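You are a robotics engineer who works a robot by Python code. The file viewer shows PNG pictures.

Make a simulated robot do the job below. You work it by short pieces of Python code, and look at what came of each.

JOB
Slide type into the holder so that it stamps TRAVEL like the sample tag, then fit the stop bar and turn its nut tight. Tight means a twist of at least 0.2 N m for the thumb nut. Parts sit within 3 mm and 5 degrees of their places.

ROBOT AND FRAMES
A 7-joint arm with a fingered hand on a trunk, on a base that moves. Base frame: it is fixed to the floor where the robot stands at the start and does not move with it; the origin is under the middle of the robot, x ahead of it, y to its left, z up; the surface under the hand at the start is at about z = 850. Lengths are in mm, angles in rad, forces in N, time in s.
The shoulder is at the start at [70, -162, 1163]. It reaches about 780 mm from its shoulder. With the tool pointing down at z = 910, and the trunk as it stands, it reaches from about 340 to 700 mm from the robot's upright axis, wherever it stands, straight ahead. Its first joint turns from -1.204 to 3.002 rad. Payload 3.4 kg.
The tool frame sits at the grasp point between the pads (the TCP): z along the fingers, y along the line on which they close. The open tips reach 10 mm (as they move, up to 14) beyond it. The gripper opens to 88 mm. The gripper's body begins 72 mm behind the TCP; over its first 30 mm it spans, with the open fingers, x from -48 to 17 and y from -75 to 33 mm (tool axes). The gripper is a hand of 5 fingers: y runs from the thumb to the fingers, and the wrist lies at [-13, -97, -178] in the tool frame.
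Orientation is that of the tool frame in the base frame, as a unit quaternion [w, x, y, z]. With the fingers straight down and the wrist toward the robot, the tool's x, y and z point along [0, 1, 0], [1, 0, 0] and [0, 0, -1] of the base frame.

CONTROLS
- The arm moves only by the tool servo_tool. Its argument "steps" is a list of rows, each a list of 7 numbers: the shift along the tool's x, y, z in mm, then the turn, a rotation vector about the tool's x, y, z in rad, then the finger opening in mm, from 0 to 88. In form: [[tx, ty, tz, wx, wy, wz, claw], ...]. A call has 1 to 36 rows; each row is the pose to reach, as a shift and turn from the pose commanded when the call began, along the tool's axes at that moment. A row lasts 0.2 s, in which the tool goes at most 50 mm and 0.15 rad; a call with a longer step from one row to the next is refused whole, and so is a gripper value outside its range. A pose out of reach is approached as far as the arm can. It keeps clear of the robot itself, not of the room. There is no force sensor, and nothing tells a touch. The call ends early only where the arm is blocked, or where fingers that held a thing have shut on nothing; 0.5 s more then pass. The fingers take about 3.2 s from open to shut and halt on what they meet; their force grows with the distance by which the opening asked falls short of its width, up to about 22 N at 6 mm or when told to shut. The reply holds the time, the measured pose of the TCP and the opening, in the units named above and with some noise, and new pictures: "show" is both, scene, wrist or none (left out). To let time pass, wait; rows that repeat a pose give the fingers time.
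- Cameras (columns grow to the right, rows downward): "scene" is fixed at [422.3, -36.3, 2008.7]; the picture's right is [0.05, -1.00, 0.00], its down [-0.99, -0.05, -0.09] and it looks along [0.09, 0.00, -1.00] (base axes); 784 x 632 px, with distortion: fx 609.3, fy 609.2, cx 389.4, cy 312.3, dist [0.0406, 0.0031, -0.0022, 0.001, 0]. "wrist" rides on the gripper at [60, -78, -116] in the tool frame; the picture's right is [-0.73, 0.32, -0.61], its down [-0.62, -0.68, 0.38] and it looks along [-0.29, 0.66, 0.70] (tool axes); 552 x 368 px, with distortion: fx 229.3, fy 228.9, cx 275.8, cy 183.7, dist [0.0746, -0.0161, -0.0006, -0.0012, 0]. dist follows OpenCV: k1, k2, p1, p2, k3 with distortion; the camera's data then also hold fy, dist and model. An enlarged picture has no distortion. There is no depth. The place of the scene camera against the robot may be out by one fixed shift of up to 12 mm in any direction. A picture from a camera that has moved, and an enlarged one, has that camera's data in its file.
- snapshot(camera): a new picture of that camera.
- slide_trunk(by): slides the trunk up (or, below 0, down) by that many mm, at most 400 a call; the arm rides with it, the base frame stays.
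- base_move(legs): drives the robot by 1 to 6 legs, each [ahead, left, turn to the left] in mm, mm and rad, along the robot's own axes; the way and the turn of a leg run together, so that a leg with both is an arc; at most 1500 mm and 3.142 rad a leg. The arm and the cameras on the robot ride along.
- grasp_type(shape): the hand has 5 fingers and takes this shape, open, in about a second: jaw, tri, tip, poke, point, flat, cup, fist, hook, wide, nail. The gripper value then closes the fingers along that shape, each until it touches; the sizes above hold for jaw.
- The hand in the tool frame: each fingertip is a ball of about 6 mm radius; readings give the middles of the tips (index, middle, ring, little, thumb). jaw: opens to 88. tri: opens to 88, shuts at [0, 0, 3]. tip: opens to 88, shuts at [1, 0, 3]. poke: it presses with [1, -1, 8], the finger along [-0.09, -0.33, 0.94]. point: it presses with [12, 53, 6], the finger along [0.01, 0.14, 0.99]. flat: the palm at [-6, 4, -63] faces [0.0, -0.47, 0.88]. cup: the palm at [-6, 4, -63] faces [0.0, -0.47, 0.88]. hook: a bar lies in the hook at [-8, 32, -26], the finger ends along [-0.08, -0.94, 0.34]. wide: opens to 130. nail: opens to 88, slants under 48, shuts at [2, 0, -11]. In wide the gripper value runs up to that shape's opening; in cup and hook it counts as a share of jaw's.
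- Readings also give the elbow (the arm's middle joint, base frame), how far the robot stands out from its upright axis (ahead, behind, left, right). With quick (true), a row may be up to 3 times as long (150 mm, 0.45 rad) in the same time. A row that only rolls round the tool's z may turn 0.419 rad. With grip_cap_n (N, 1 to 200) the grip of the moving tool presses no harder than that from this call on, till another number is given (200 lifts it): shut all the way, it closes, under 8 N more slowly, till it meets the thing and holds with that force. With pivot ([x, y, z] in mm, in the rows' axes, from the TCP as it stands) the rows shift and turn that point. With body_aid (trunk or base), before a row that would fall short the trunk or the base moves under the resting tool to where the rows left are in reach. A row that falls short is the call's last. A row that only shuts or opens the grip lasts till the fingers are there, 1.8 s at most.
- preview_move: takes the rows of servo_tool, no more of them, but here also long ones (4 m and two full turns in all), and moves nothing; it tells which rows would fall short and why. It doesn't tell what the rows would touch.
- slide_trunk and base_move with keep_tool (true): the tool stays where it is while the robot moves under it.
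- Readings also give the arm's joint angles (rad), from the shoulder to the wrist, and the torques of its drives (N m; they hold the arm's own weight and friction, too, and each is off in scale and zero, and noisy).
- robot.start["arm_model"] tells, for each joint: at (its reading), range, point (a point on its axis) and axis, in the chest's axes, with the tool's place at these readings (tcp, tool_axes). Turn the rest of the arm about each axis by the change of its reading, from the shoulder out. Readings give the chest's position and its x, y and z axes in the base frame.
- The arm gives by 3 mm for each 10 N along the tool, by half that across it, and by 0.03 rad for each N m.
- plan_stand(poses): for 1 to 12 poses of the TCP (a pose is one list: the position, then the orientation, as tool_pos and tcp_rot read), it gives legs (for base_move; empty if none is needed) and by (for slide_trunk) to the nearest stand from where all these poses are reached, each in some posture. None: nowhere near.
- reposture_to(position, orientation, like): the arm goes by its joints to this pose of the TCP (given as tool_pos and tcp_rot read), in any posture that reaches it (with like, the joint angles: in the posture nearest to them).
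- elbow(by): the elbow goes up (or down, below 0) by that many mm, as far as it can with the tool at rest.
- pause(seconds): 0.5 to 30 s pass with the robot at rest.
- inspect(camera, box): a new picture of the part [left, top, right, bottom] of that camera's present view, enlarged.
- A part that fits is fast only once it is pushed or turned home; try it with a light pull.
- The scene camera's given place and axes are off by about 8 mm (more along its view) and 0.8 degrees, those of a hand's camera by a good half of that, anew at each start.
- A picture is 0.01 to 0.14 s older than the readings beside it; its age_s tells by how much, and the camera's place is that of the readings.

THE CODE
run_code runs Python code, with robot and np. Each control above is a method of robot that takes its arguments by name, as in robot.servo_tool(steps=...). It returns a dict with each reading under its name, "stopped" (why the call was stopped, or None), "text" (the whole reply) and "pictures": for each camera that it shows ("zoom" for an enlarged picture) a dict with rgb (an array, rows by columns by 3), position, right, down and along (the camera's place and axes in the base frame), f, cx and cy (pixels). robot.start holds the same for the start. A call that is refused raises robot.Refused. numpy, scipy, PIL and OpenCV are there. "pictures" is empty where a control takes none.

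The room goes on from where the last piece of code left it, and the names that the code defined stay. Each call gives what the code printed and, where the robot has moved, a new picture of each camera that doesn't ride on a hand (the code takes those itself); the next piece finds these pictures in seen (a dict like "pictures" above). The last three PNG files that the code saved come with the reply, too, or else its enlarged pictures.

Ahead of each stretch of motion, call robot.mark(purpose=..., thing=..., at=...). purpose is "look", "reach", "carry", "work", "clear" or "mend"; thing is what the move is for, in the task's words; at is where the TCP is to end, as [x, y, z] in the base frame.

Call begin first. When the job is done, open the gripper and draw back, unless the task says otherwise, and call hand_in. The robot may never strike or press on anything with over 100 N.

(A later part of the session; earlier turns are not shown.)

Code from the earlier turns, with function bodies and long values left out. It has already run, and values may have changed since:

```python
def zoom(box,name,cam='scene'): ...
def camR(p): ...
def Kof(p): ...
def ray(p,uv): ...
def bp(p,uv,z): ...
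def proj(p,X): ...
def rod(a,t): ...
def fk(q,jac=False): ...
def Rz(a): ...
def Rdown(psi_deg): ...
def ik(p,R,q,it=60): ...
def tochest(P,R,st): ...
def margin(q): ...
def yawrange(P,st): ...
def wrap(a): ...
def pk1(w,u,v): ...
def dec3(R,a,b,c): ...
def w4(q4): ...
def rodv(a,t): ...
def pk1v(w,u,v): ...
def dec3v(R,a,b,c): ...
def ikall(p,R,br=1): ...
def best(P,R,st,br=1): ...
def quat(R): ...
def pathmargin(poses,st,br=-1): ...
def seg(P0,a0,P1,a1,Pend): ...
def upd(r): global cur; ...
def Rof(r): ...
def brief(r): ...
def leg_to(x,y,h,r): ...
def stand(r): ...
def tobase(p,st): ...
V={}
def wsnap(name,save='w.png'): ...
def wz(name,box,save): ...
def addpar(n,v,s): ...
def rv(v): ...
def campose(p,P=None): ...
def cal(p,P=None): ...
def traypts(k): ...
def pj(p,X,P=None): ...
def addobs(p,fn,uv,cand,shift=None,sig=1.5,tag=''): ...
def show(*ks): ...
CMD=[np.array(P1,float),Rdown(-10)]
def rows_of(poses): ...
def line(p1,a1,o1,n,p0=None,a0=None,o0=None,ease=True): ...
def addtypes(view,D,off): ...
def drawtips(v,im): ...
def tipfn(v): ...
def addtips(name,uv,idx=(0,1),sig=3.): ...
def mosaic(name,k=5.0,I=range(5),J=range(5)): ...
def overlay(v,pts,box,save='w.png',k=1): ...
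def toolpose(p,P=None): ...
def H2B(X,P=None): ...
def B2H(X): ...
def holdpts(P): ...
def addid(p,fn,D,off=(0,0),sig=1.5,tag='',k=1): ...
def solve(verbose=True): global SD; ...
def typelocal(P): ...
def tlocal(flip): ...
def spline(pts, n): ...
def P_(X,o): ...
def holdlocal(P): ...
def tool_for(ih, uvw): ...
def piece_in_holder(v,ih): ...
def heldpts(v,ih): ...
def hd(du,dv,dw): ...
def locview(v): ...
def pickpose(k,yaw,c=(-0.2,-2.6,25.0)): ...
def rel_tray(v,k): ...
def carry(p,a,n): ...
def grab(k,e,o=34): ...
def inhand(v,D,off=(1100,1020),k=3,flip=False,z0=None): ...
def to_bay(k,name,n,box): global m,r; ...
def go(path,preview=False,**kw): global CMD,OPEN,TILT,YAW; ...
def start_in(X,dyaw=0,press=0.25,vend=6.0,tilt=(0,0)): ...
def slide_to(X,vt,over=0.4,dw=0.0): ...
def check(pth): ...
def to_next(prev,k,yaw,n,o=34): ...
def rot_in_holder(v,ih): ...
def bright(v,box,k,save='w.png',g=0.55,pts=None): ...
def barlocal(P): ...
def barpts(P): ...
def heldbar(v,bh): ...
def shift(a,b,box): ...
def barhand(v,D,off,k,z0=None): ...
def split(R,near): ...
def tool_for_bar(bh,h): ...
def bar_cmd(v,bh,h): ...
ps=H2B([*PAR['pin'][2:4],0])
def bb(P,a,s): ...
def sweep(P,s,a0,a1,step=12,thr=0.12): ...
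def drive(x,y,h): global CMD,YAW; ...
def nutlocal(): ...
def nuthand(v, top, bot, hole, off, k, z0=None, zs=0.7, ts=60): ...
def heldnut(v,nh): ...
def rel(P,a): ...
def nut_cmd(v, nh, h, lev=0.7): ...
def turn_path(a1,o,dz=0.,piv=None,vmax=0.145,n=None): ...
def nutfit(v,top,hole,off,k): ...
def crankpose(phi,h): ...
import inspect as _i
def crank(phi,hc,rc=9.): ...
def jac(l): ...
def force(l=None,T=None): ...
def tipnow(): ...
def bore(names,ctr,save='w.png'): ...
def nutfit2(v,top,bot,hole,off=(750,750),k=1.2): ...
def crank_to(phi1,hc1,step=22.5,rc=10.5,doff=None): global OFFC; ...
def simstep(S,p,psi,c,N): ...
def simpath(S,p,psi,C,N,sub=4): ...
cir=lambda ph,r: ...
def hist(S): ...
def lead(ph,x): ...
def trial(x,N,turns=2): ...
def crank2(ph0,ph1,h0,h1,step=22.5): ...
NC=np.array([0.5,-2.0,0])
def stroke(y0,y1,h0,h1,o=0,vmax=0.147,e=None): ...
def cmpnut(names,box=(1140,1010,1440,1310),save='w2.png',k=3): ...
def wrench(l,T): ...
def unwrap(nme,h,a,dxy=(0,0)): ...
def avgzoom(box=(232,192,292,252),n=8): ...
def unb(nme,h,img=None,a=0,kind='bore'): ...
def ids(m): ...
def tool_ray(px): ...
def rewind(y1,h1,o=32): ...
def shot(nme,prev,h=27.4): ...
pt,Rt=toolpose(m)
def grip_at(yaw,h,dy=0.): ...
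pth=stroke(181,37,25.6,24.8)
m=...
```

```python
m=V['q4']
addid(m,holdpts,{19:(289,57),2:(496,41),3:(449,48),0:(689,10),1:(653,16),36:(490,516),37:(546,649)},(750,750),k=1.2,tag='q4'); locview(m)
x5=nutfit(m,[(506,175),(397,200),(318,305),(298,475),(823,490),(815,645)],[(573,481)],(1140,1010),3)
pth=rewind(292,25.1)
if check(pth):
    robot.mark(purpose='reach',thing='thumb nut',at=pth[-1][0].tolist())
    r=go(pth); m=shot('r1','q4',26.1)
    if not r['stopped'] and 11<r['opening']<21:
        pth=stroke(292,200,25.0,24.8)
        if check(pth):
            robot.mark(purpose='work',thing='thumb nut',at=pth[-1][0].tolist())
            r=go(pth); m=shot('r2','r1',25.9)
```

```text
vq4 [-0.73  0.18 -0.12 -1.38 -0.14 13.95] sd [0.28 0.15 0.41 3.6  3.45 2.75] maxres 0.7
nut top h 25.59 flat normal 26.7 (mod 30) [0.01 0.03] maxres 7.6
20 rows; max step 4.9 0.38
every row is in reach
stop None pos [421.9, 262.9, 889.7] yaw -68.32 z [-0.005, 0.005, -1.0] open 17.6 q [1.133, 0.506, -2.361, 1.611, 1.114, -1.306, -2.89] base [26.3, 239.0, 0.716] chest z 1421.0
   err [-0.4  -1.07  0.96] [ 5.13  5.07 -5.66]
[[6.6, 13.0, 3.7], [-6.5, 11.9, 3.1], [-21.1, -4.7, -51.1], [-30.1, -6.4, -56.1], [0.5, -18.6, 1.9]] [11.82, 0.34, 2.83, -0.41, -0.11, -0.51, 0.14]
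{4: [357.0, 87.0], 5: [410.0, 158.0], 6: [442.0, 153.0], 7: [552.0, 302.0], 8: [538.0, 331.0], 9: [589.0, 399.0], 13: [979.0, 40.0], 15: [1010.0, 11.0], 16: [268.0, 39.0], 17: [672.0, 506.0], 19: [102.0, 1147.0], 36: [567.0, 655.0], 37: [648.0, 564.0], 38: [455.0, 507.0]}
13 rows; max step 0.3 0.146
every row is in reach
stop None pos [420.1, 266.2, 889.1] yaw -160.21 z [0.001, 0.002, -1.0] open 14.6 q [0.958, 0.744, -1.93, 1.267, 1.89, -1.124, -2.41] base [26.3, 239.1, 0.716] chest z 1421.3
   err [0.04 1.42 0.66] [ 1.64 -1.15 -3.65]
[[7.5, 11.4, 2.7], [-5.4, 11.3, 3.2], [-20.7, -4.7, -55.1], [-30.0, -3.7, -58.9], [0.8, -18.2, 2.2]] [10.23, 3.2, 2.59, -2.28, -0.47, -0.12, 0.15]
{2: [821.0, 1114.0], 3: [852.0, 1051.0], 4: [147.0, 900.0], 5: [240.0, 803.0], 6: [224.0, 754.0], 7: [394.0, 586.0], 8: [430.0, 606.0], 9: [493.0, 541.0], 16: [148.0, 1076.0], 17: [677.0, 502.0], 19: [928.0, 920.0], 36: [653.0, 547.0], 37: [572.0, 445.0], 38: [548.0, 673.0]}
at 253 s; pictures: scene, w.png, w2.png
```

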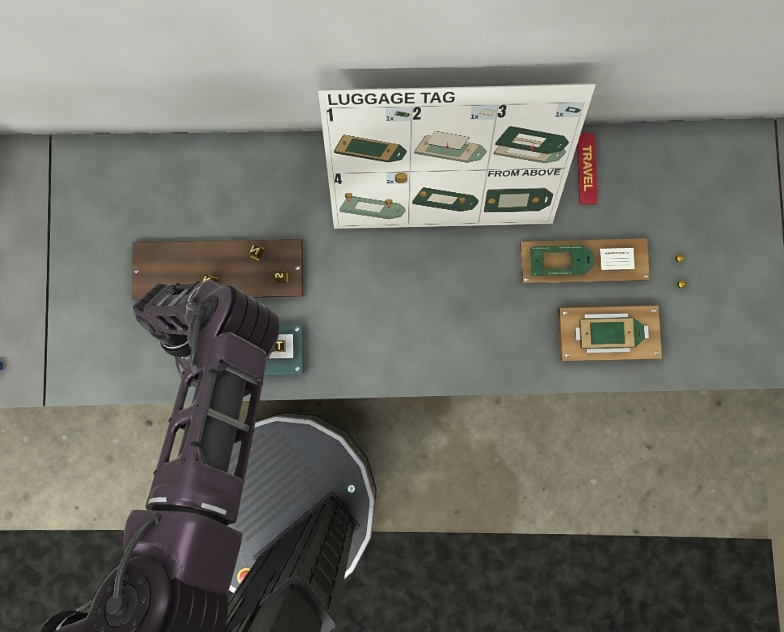

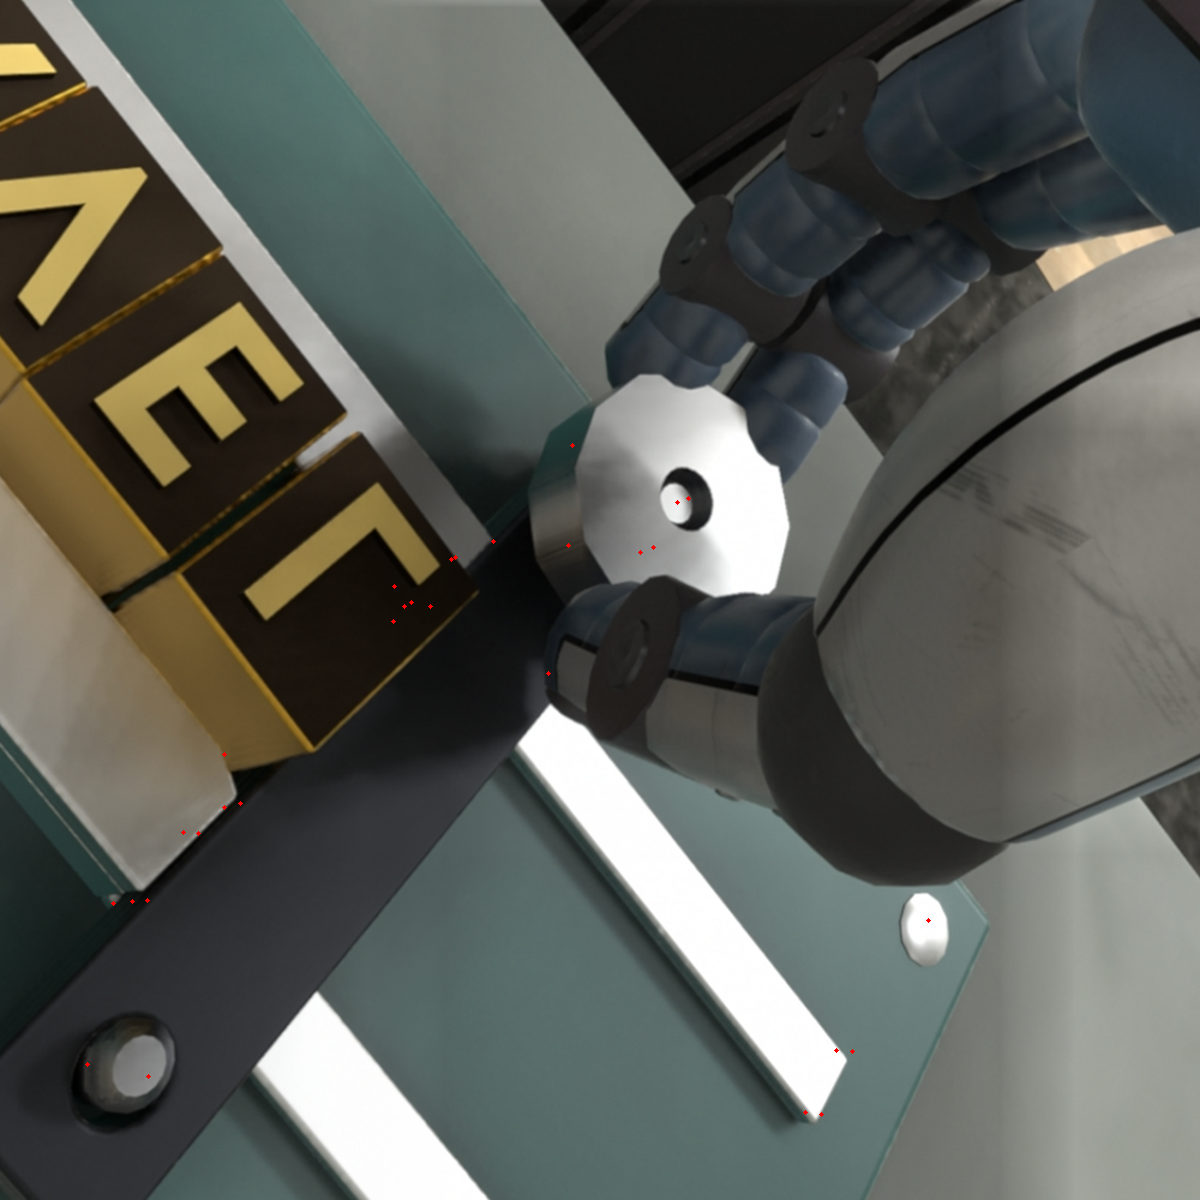

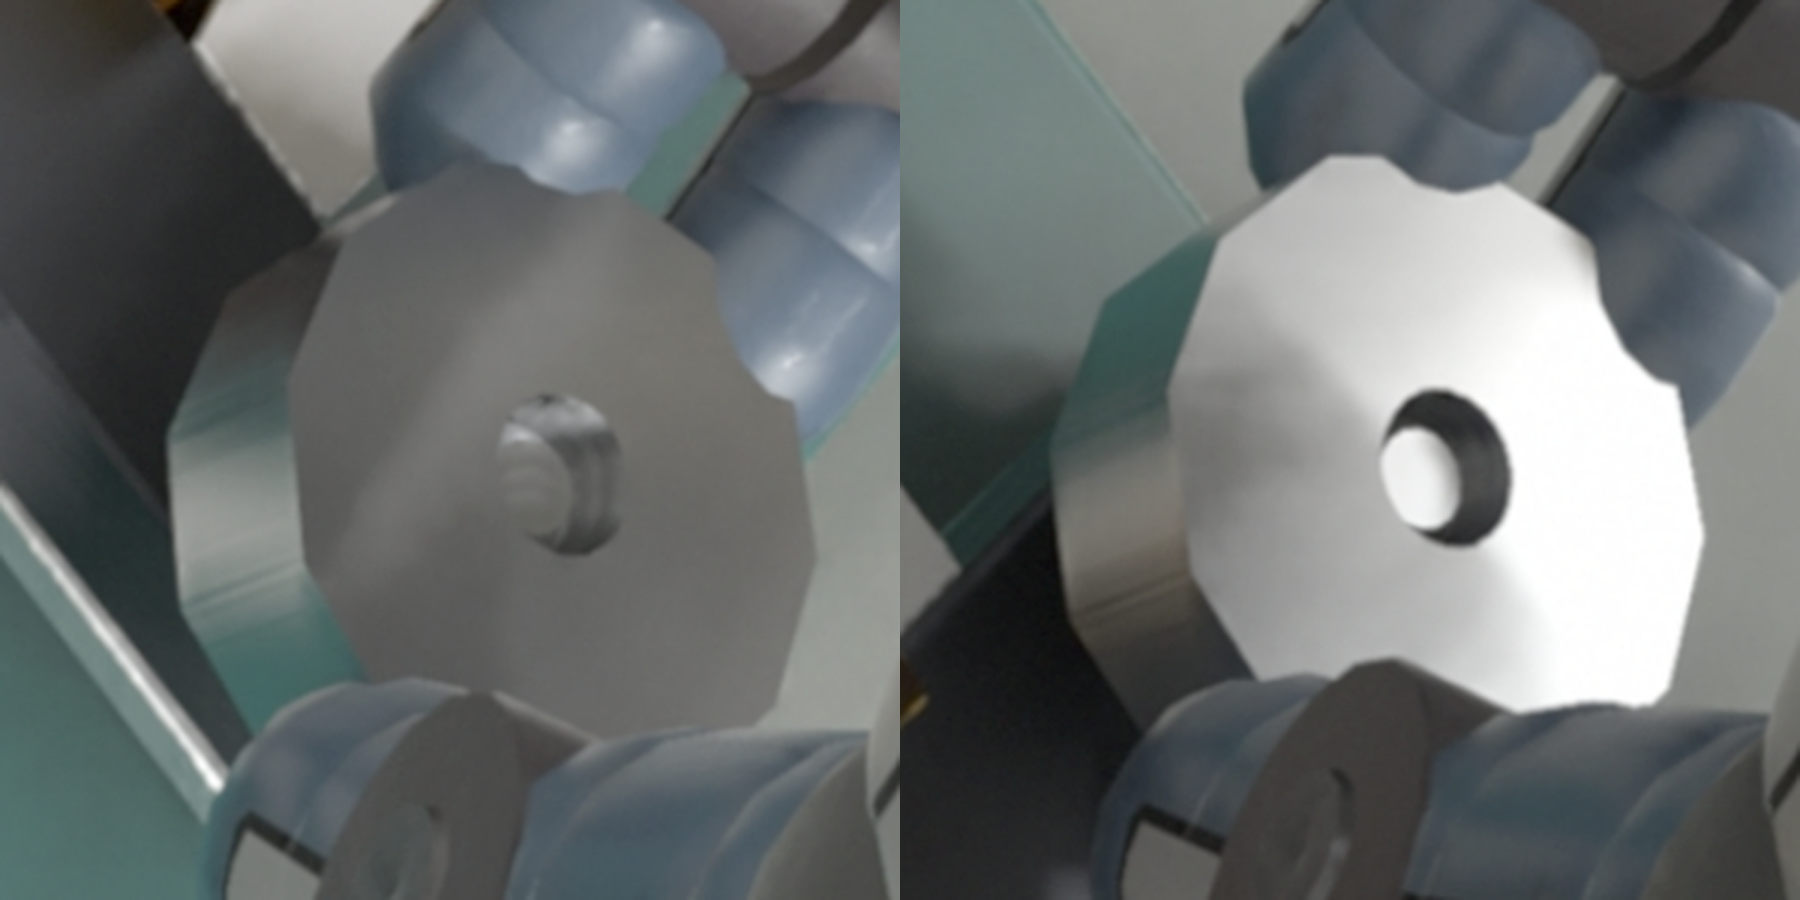

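```python
m=V['r2']
addid(m,holdpts,{16:(140,1065),4:(140,891),5:(237,795),6:(221,746),9:(491,539),2:(815,1121),3:(847,1060),19:(924,929)},(750,750),k=1.2,tag='r2'); locview(m)
x4=nutfit(m,[(431,157),(320,239),(268,389),(293,570),(804,535),(769,691)],[(545,467)],(1140,1010),3)
print('L corners',[(bp(cal(m),(np.array(u,float)+.5)/1.2-.5+750,ps[2]+25.6)-ps).round(2) for u in ((479,592),(312,750),(361,432),(178,575))])
pth=stroke(200,110,25.0,24.7)
if check(pth):
    robot.mark(purpose='work',thing='thumb nut',at=pth[-1][0].tolist())
    r=go(pth); m=shot('r3','r2',25.6)
```

```text
vr2 [ 0.01 -0.02  0.15 -1.03  1.97 15.6 ] sd [0.12 0.13 0.34 2.96 3.67 1.49] maxres 0.9
nut top h 25.84 flat normal 27.2 (mod 30) [0.02 0.01] maxres 1.2
L corners [array([24.91, -7.22, 25.6 ]), array([44.52, -6.8 , 25.6 ]), array([ 25.4, -25. ,  25.6]), array([ 45.16, -24.25,  25.6 ])]
13 rows; max step 0.4 0.143
every row is in reach
stop None pos [423.1, 267.8, 887.6] yaw 110.04 z [-0.001, 0.008, -1.0] open 15.3 q [0.719, 1.08, -1.799, 1.566, 2.384, -0.201, -1.716] base [26.3, 239.0, 0.716] chest z 1420.4
   err [ 0.91 -0.58 -0.74] [7.88 1.39 0.63]
[[8.3, 13.7, 3.3], [-9.2, 11.9, 2.4], [-20.7, -4.7, -55.1], [-30.0, -3.7, -58.9], [0.8, -18.2, 2.2]] [7.04, 5.16, 2.75, -0.77, 0.01, 0.2, 0.06]
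{0: [1044.0, 552.0], 1: [1016.0, 514.0], 2: [901.0, 363.0], 3: [872.0, 324.0], 4: [881.0, 969.0], 5: [828.0, 902.0], 6: [802.0, 923.0], 7: [680.0, 772.0], 8: [692.0, 732.0], 9: [636.0, 662.0], 16: [983.0, 958.0], 17: [677.0, 495.0], 18: [1079.0, 592.0], 19: [790.0, 212.0], 36: [561.0, 438.0], 37: [475.0, 524.0], 38: [668.0, 573.0]}
at 256 s; pictures: scene, w.png, w2.png
```

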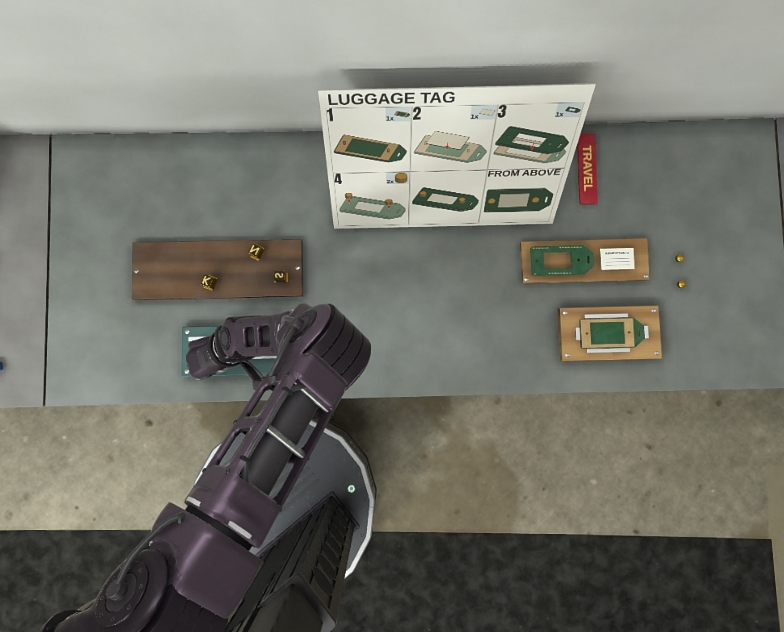

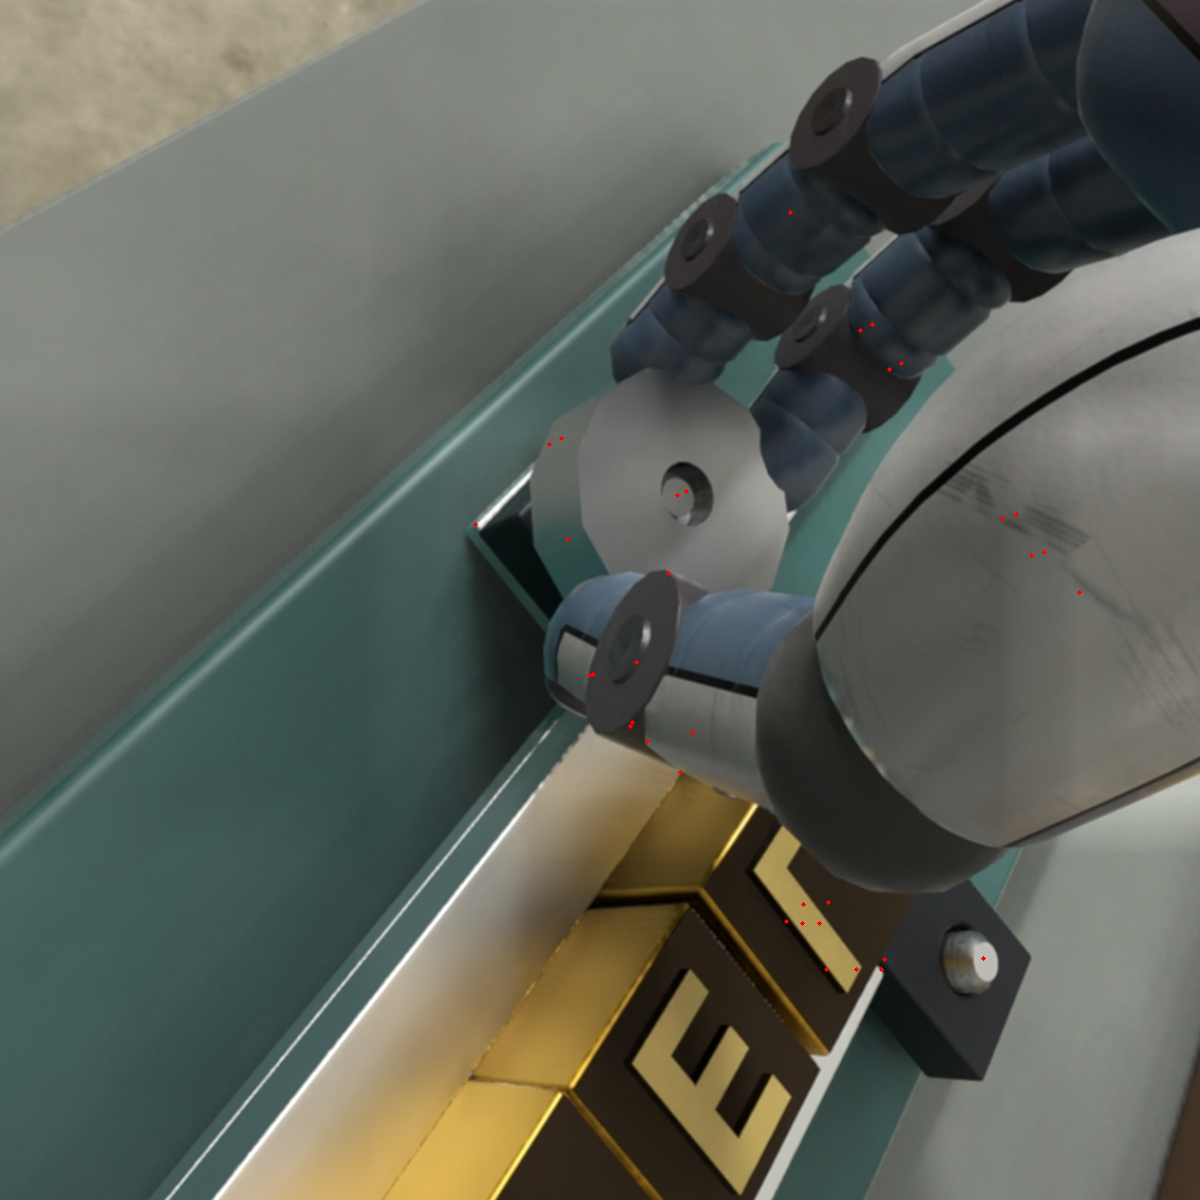

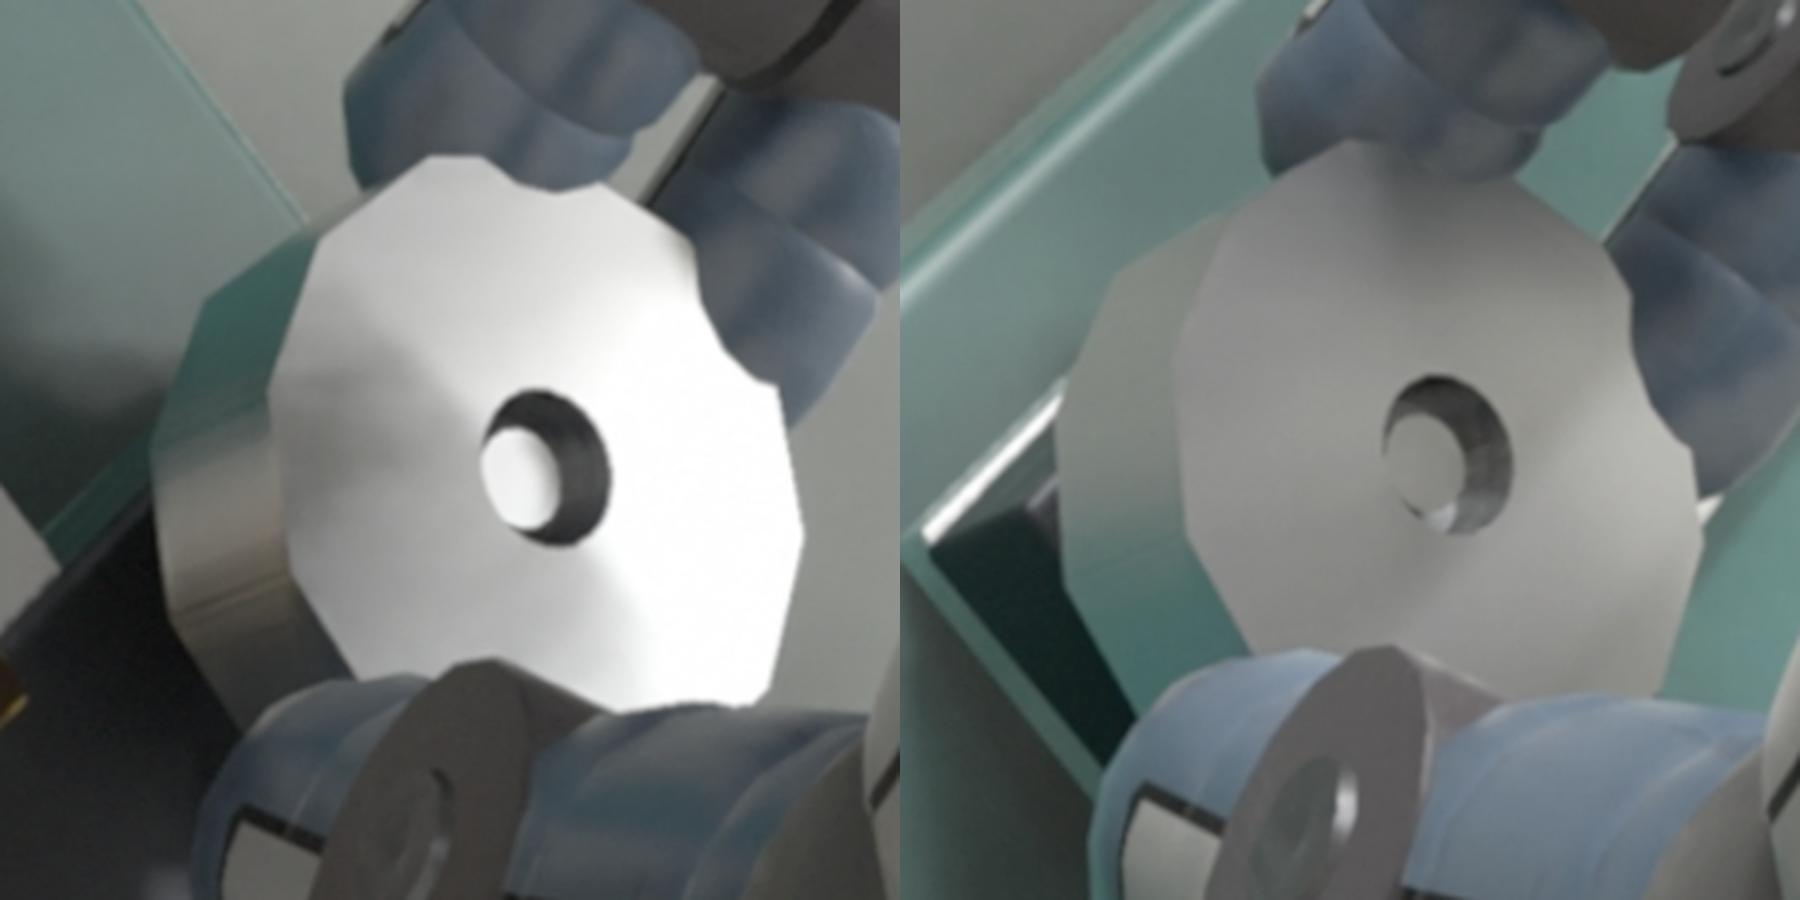

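```python
pth=stroke(110,37,24.7,24.2)
if check(pth):
    robot.mark(purpose='work',thing='thumb nut',at=pth[-1][0].tolist())
    r=go(pth); m=shot('r4','r3',25.4)
```

```text
11 rows; max step 0.3 0.142
every row is in reach
stop None pos [424.0, 266.5, 887.9] yaw 37.18 z [-0.007, 0.004, -1.0] open 15.3 q [0.494, 1.033, -1.698, 1.857, 2.812, 0.913, -1.229] base [26.3, 239.0, 0.716] chest z 1419.5
   err [-0.15 -0.97  0.06] [3.57 7.16 3.09]
[[8.3, 12.3, 3.8], [-7.0, 10.8, 2.4], [-20.7, -4.7, -55.1], [-30.0, -3.7, -58.9], [0.8, -18.2, 2.2]] [6.84, 4.74, 3.77, 0.69, -0.59, 0.34, 0.16]
{1: [639.0, 1.0], 2: [479.0, 28.0], 3: [432.0, 36.0], 4: [936.0, 423.0], 5: [894.0, 448.0], 6: [901.0, 480.0], 7: [798.0, 545.0], 8: [775.0, 519.0], 9: [720.0, 552.0], 16: [963.0, 340.0], 17: [675.0, 498.0], 19: [270.0, 45.0], 36: [477.0, 507.0], 37: [535.0, 641.0], 38: [614.0, 442.0]}
at 258 s; pictures: scene, w.png, w2.png
```

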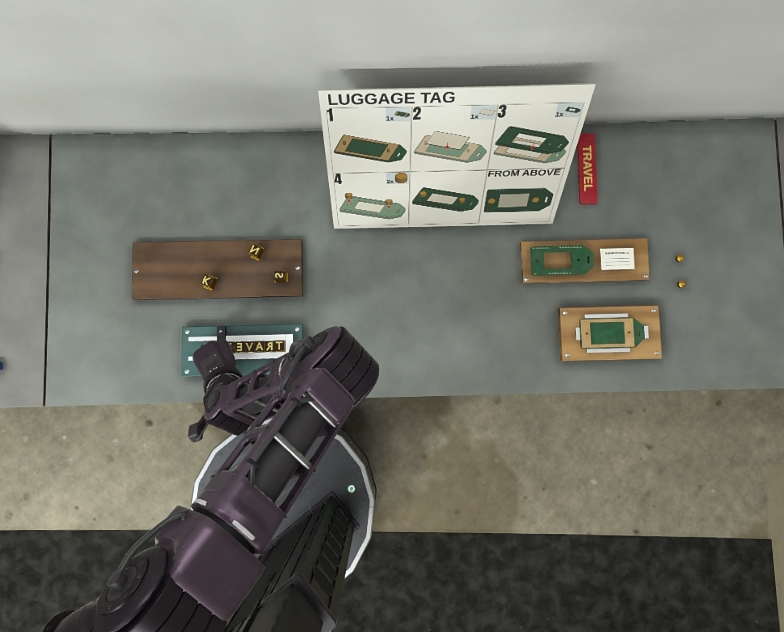

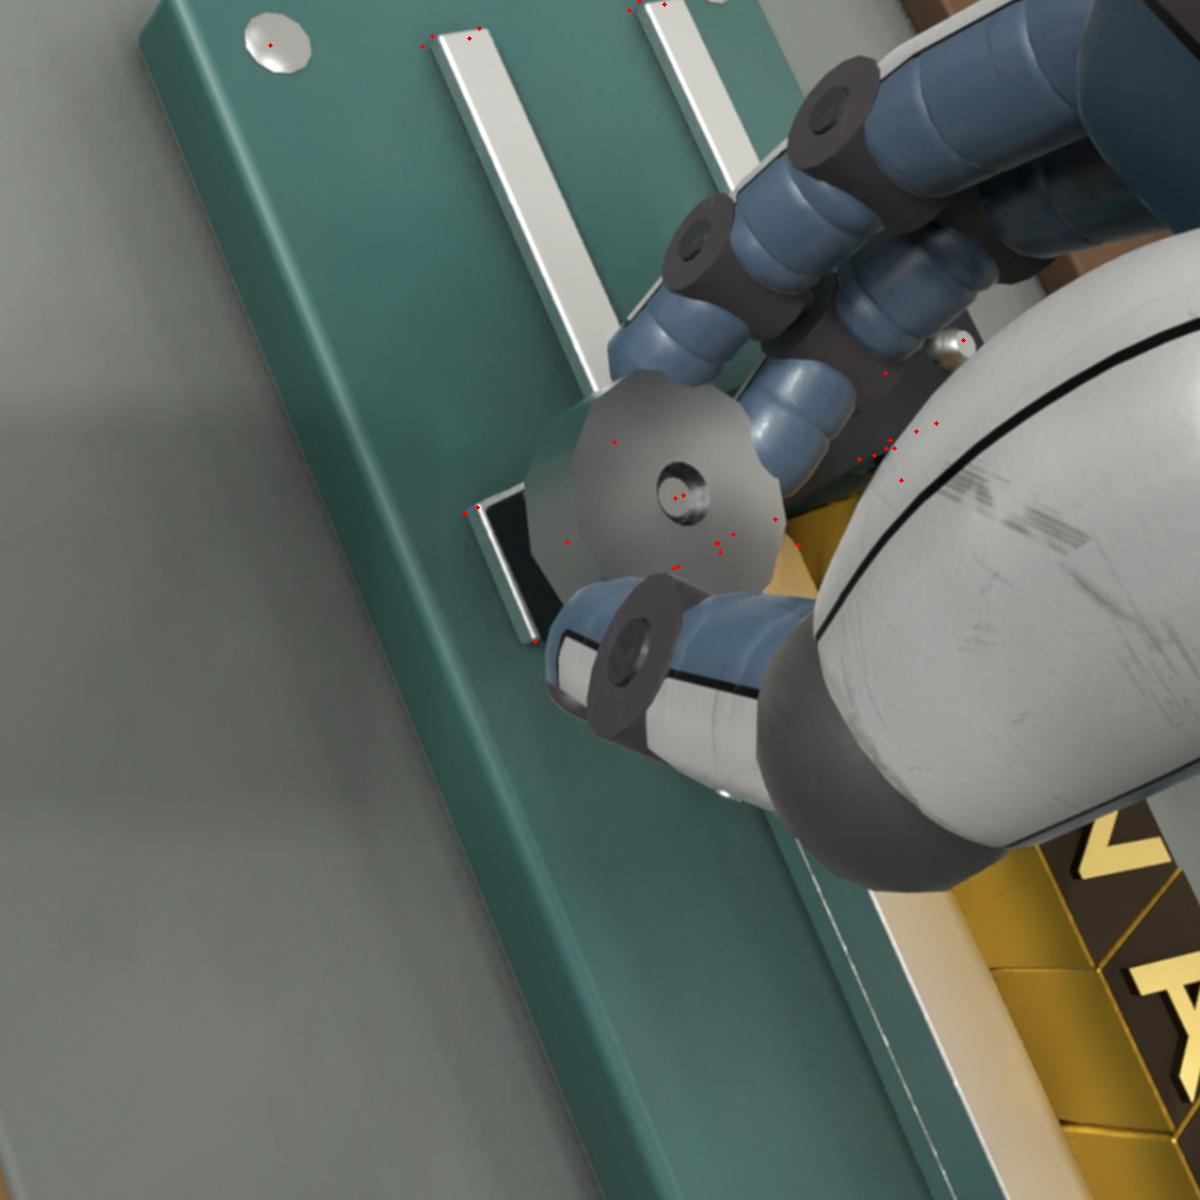

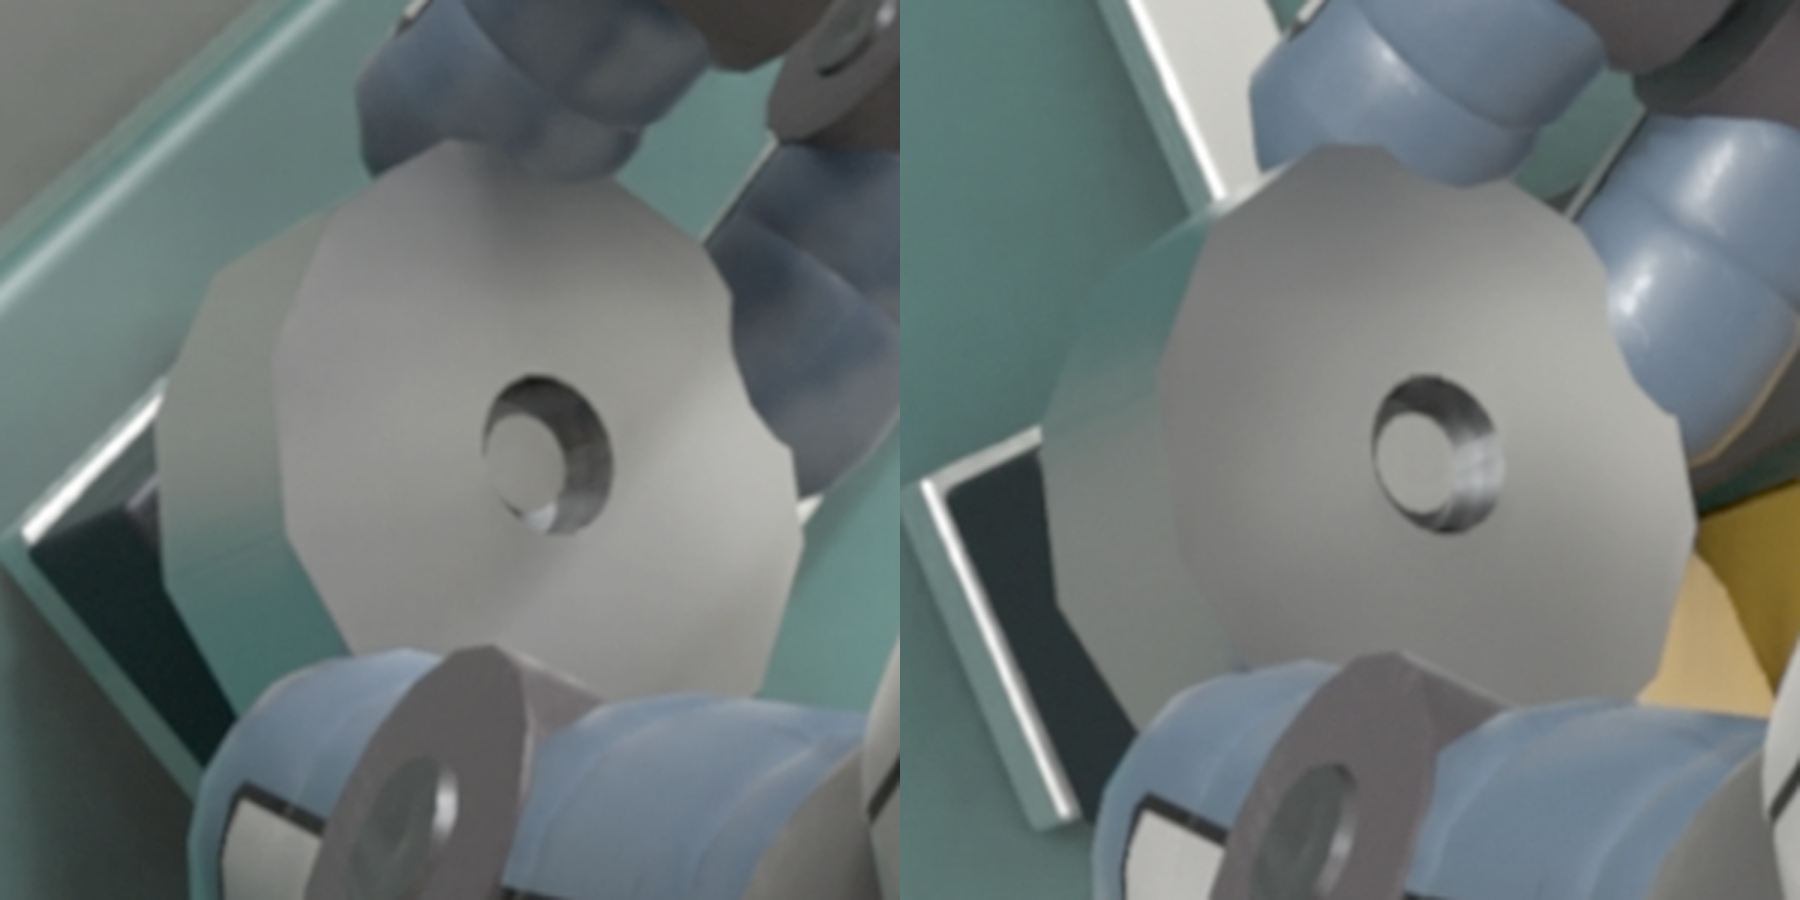

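```python
pth=rewind(292,24.2,HT=42)
if check(pth):
    robot.mark(purpose='reach',thing='thumb nut',at=pth[-1][0].tolist())
    r=go(pth); m=shot('s1','r4',25.35)
    if not r['stopped'] and 11<r['opening']<21:
        pth=stroke(292,200,24.2,24.1)
        if check(pth):
            robot.mark(purpose='work',thing='thumb nut',at=pth[-1][0].tolist())
            r=go(pth); m=shot('s2','s1',25.1)
```

```text
20 rows; max step 6.3 0.38
every row is in reach
stop None pos [423.6, 263.3, 888.2] yaw -67.99 z [0.0, 0.0, -1.0] open 16.1 q [1.14, 0.487, -2.389, 1.604, 1.124, -1.29, -2.88] base [26.3, 239.1, 0.716] chest z 1421.3
   err [ 1.3  -0.67  0.36] [0.   0.   0.23]
[[7.3, 10.7, 2.4], [-7.2, 11.6, 3.2], [-20.9, -5.8, -51.2], [-30.6, -5.7, -55.9], [1.7, -19.1, 2.3]] [10.4, 0.2, 1.94, 0.28, 0.42, -0.39, 0.04]
{3: [3.0, 936.0], 4: [369.0, 93.0], 5: [422.0, 164.0], 6: [454.0, 160.0], 7: [564.0, 309.0], 8: [551.0, 338.0], 9: [602.0, 407.0], 13: [989.0, 48.0], 15: [1020.0, 19.0], 16: [280.0, 44.0], 17: [686.0, 515.0], 19: [113.0, 1164.0], 36: [580.0, 665.0], 37: [661.0, 574.0], 38: [468.0, 516.0]}
13 rows; max step 0.3 0.146
every row is in reach
stop None pos [419.7, 264.4, 887.9] yaw -160.21 z [-0.006, -0.001, -1.0] open 15.4 q [0.969, 0.738, -1.955, 1.262, 1.909, -1.115, -2.419] base [26.3, 239.1, 0.716] chest z 1421.3
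   err [-0.36 -0.38  0.16] [-0.98  5.57 -3.65]
[[7.3, 10.7, 2.4], [-8.2, 11.9, 2.5], [-21.5, -4.2, -55.4], [-31.0, -5.3, -59.2], [0.9, -17.8, 1.5]] [9.75, 2.91, 2.17, -1.57, -0.12, -0.6, 0.12]
{2: [840.0, 1129.0], 3: [870.0, 1065.0], 4: [164.0, 916.0], 5: [257.0, 817.0], 6: [240.0, 768.0], 7: [409.0, 597.0], 8: [445.0, 617.0], 9: [508.0, 551.0], 16: [166.0, 1095.0], 17: [693.0, 511.0], 19: [944.0, 931.0], 36: [666.0, 556.0], 37: [585.0, 454.0], 38: [562.0, 684.0]}
at 268 s; pictures: scene, w.png, w2.png
```

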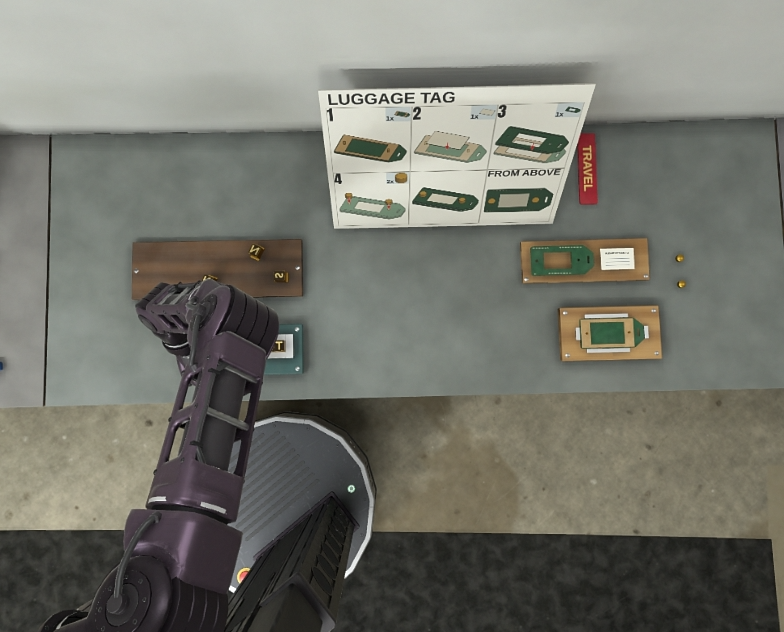

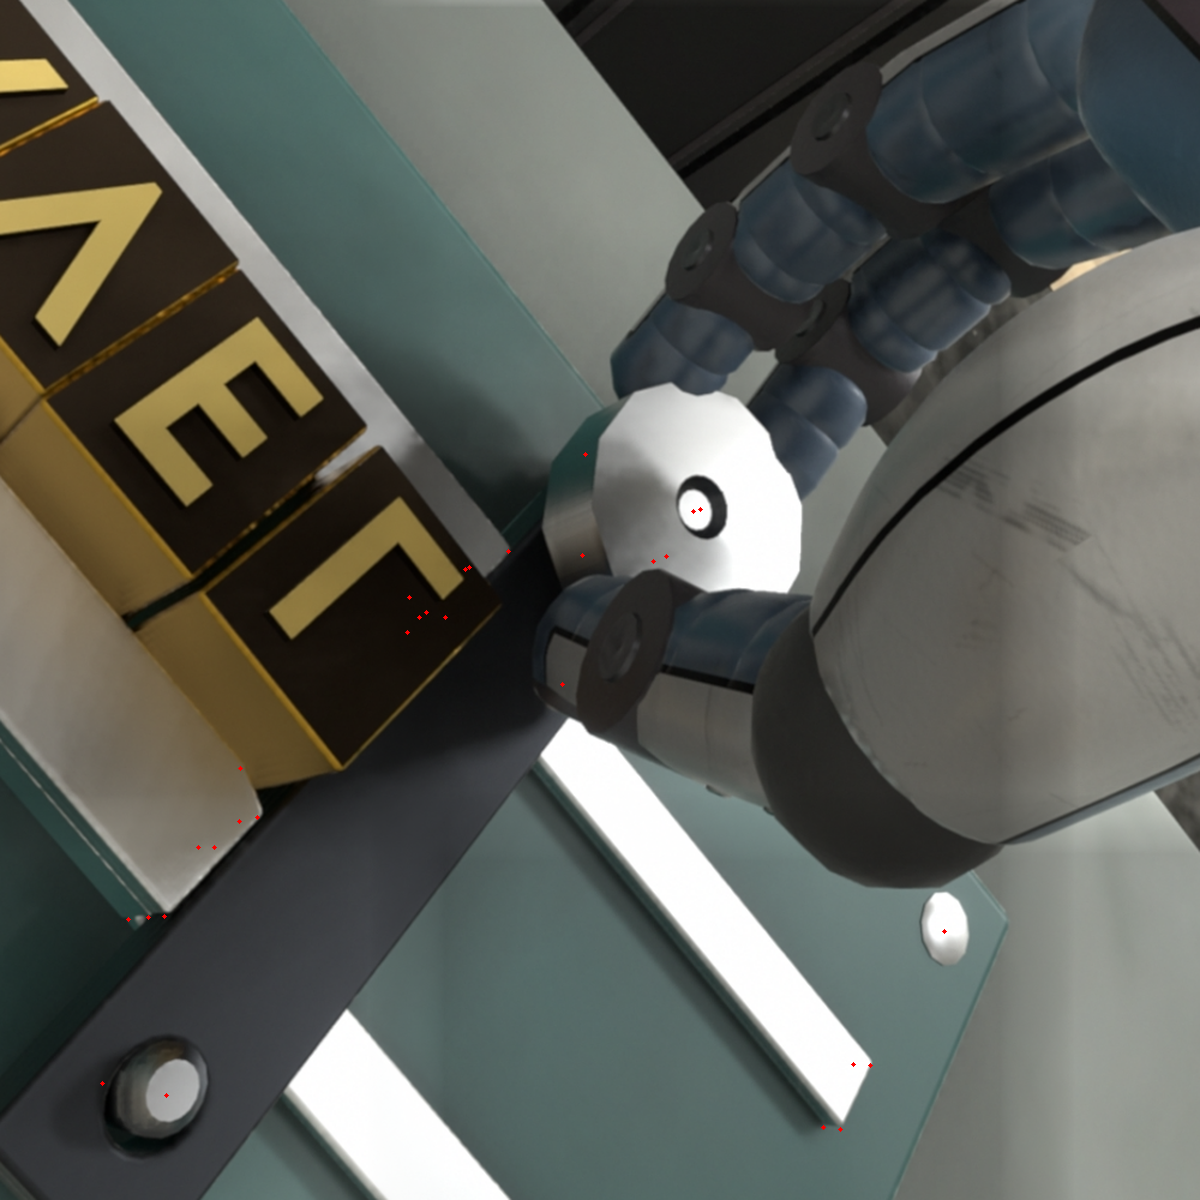

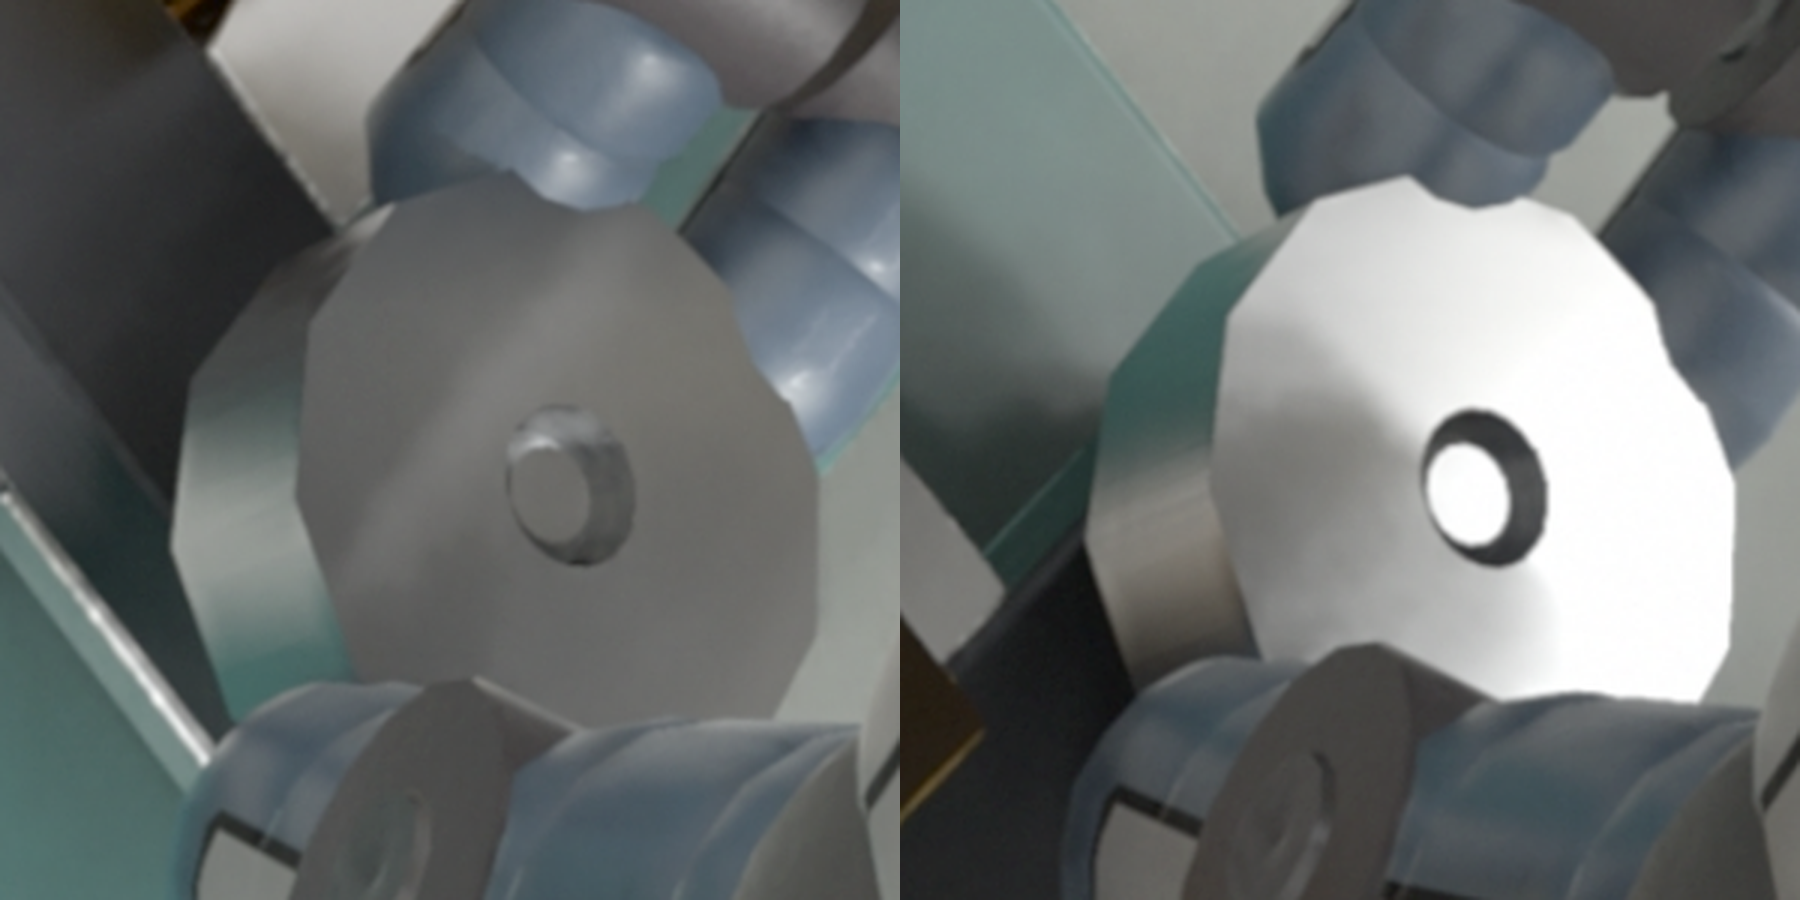

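```python
m=V['s2']
addid(m,holdpts,{16:(173,1091),4:(170,914),5:(262,814),6:(246,765),9:(511,550),2:(842,1125),3:(872,1062),19:(944,928)},(750,750),k=1.2,tag='s2'); locview(m)
x4=nutfit(m,[(508,175),(413,203),(327,317),(311,487),(836,489),(829,646),(671,215)],[(585,488)],(1140,1010),3)
print('L corners',[(bp(cal(m),(np.array(u,float)+.5)/1.2-.5+750,ps[2]+25.6)-ps).round(2) for u in ((501,605),(341,769),(382,446),(201,595),(368,427),(192,577))])
pth=stroke(200,110,24.4,24.1)
if check(pth):
    robot.mark(purpose='work',thing='thumb nut',at=pth[-1][0].tolist())
    r=go(pth); m=shot('s3','s2',24.9)
```

```text
vs2 [ 0.51 -0.14  0.19  0.23  0.95 -0.93] sd [0.12 0.13 0.34 2.88 3.52 1.35] maxres 0.7
nut top h 24.92 flat normal 9.7 (mod 30) [-0.  -0.1] maxres 9.5
L corners [array([25.03, -7.35, 25.6 ]), array([44.47, -6.79, 25.6 ]), array([ 25.35, -25.01,  25.6 ]), array([ 45.23, -24.37,  25.6 ]), array([ 25.37, -27.09,  25.6 ]), array([ 44.97, -25.91,  25.6 ])]
13 rows; max step 0.4 0.143
every row is in reach
stop None pos [419.8, 267.5, 887.6] yaw 109.92 z [-0.009, 0.003, -1.0] open 15.4 q [0.714, 1.077, -1.796, 1.562, 2.384, -0.206, -1.712] base [26.3, 239.0, 0.716] chest z 1420.3
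   err [-2.39 -0.88 -0.14] [ 2.55  8.57 -1.34]
[[5.8, 12.2, 3.0], [-9.4, 11.6, 3.2], [-21.5, -4.2, -55.4], [-31.0, -5.3, -59.2], [0.9, -17.8, 1.5]] [8.54, 6.24, 3.77, -1.54, 0.06, 0.54, -0.08]
{0: [1065.0, 559.0], 1: [1036.0, 521.0], 2: [920.0, 371.0], 3: [890.0, 332.0], 4: [907.0, 982.0], 5: [853.0, 915.0], 6: [827.0, 936.0], 7: [704.0, 785.0], 8: [715.0, 745.0], 9: [659.0, 675.0], 16: [1009.0, 970.0], 17: [699.0, 507.0], 18: [1100.0, 599.0], 19: [808.0, 220.0], 36: [581.0, 450.0], 37: [497.0, 537.0], 38: [689.0, 585.0]}
at 271 s; pictures: scene, w.png, w2.png
```

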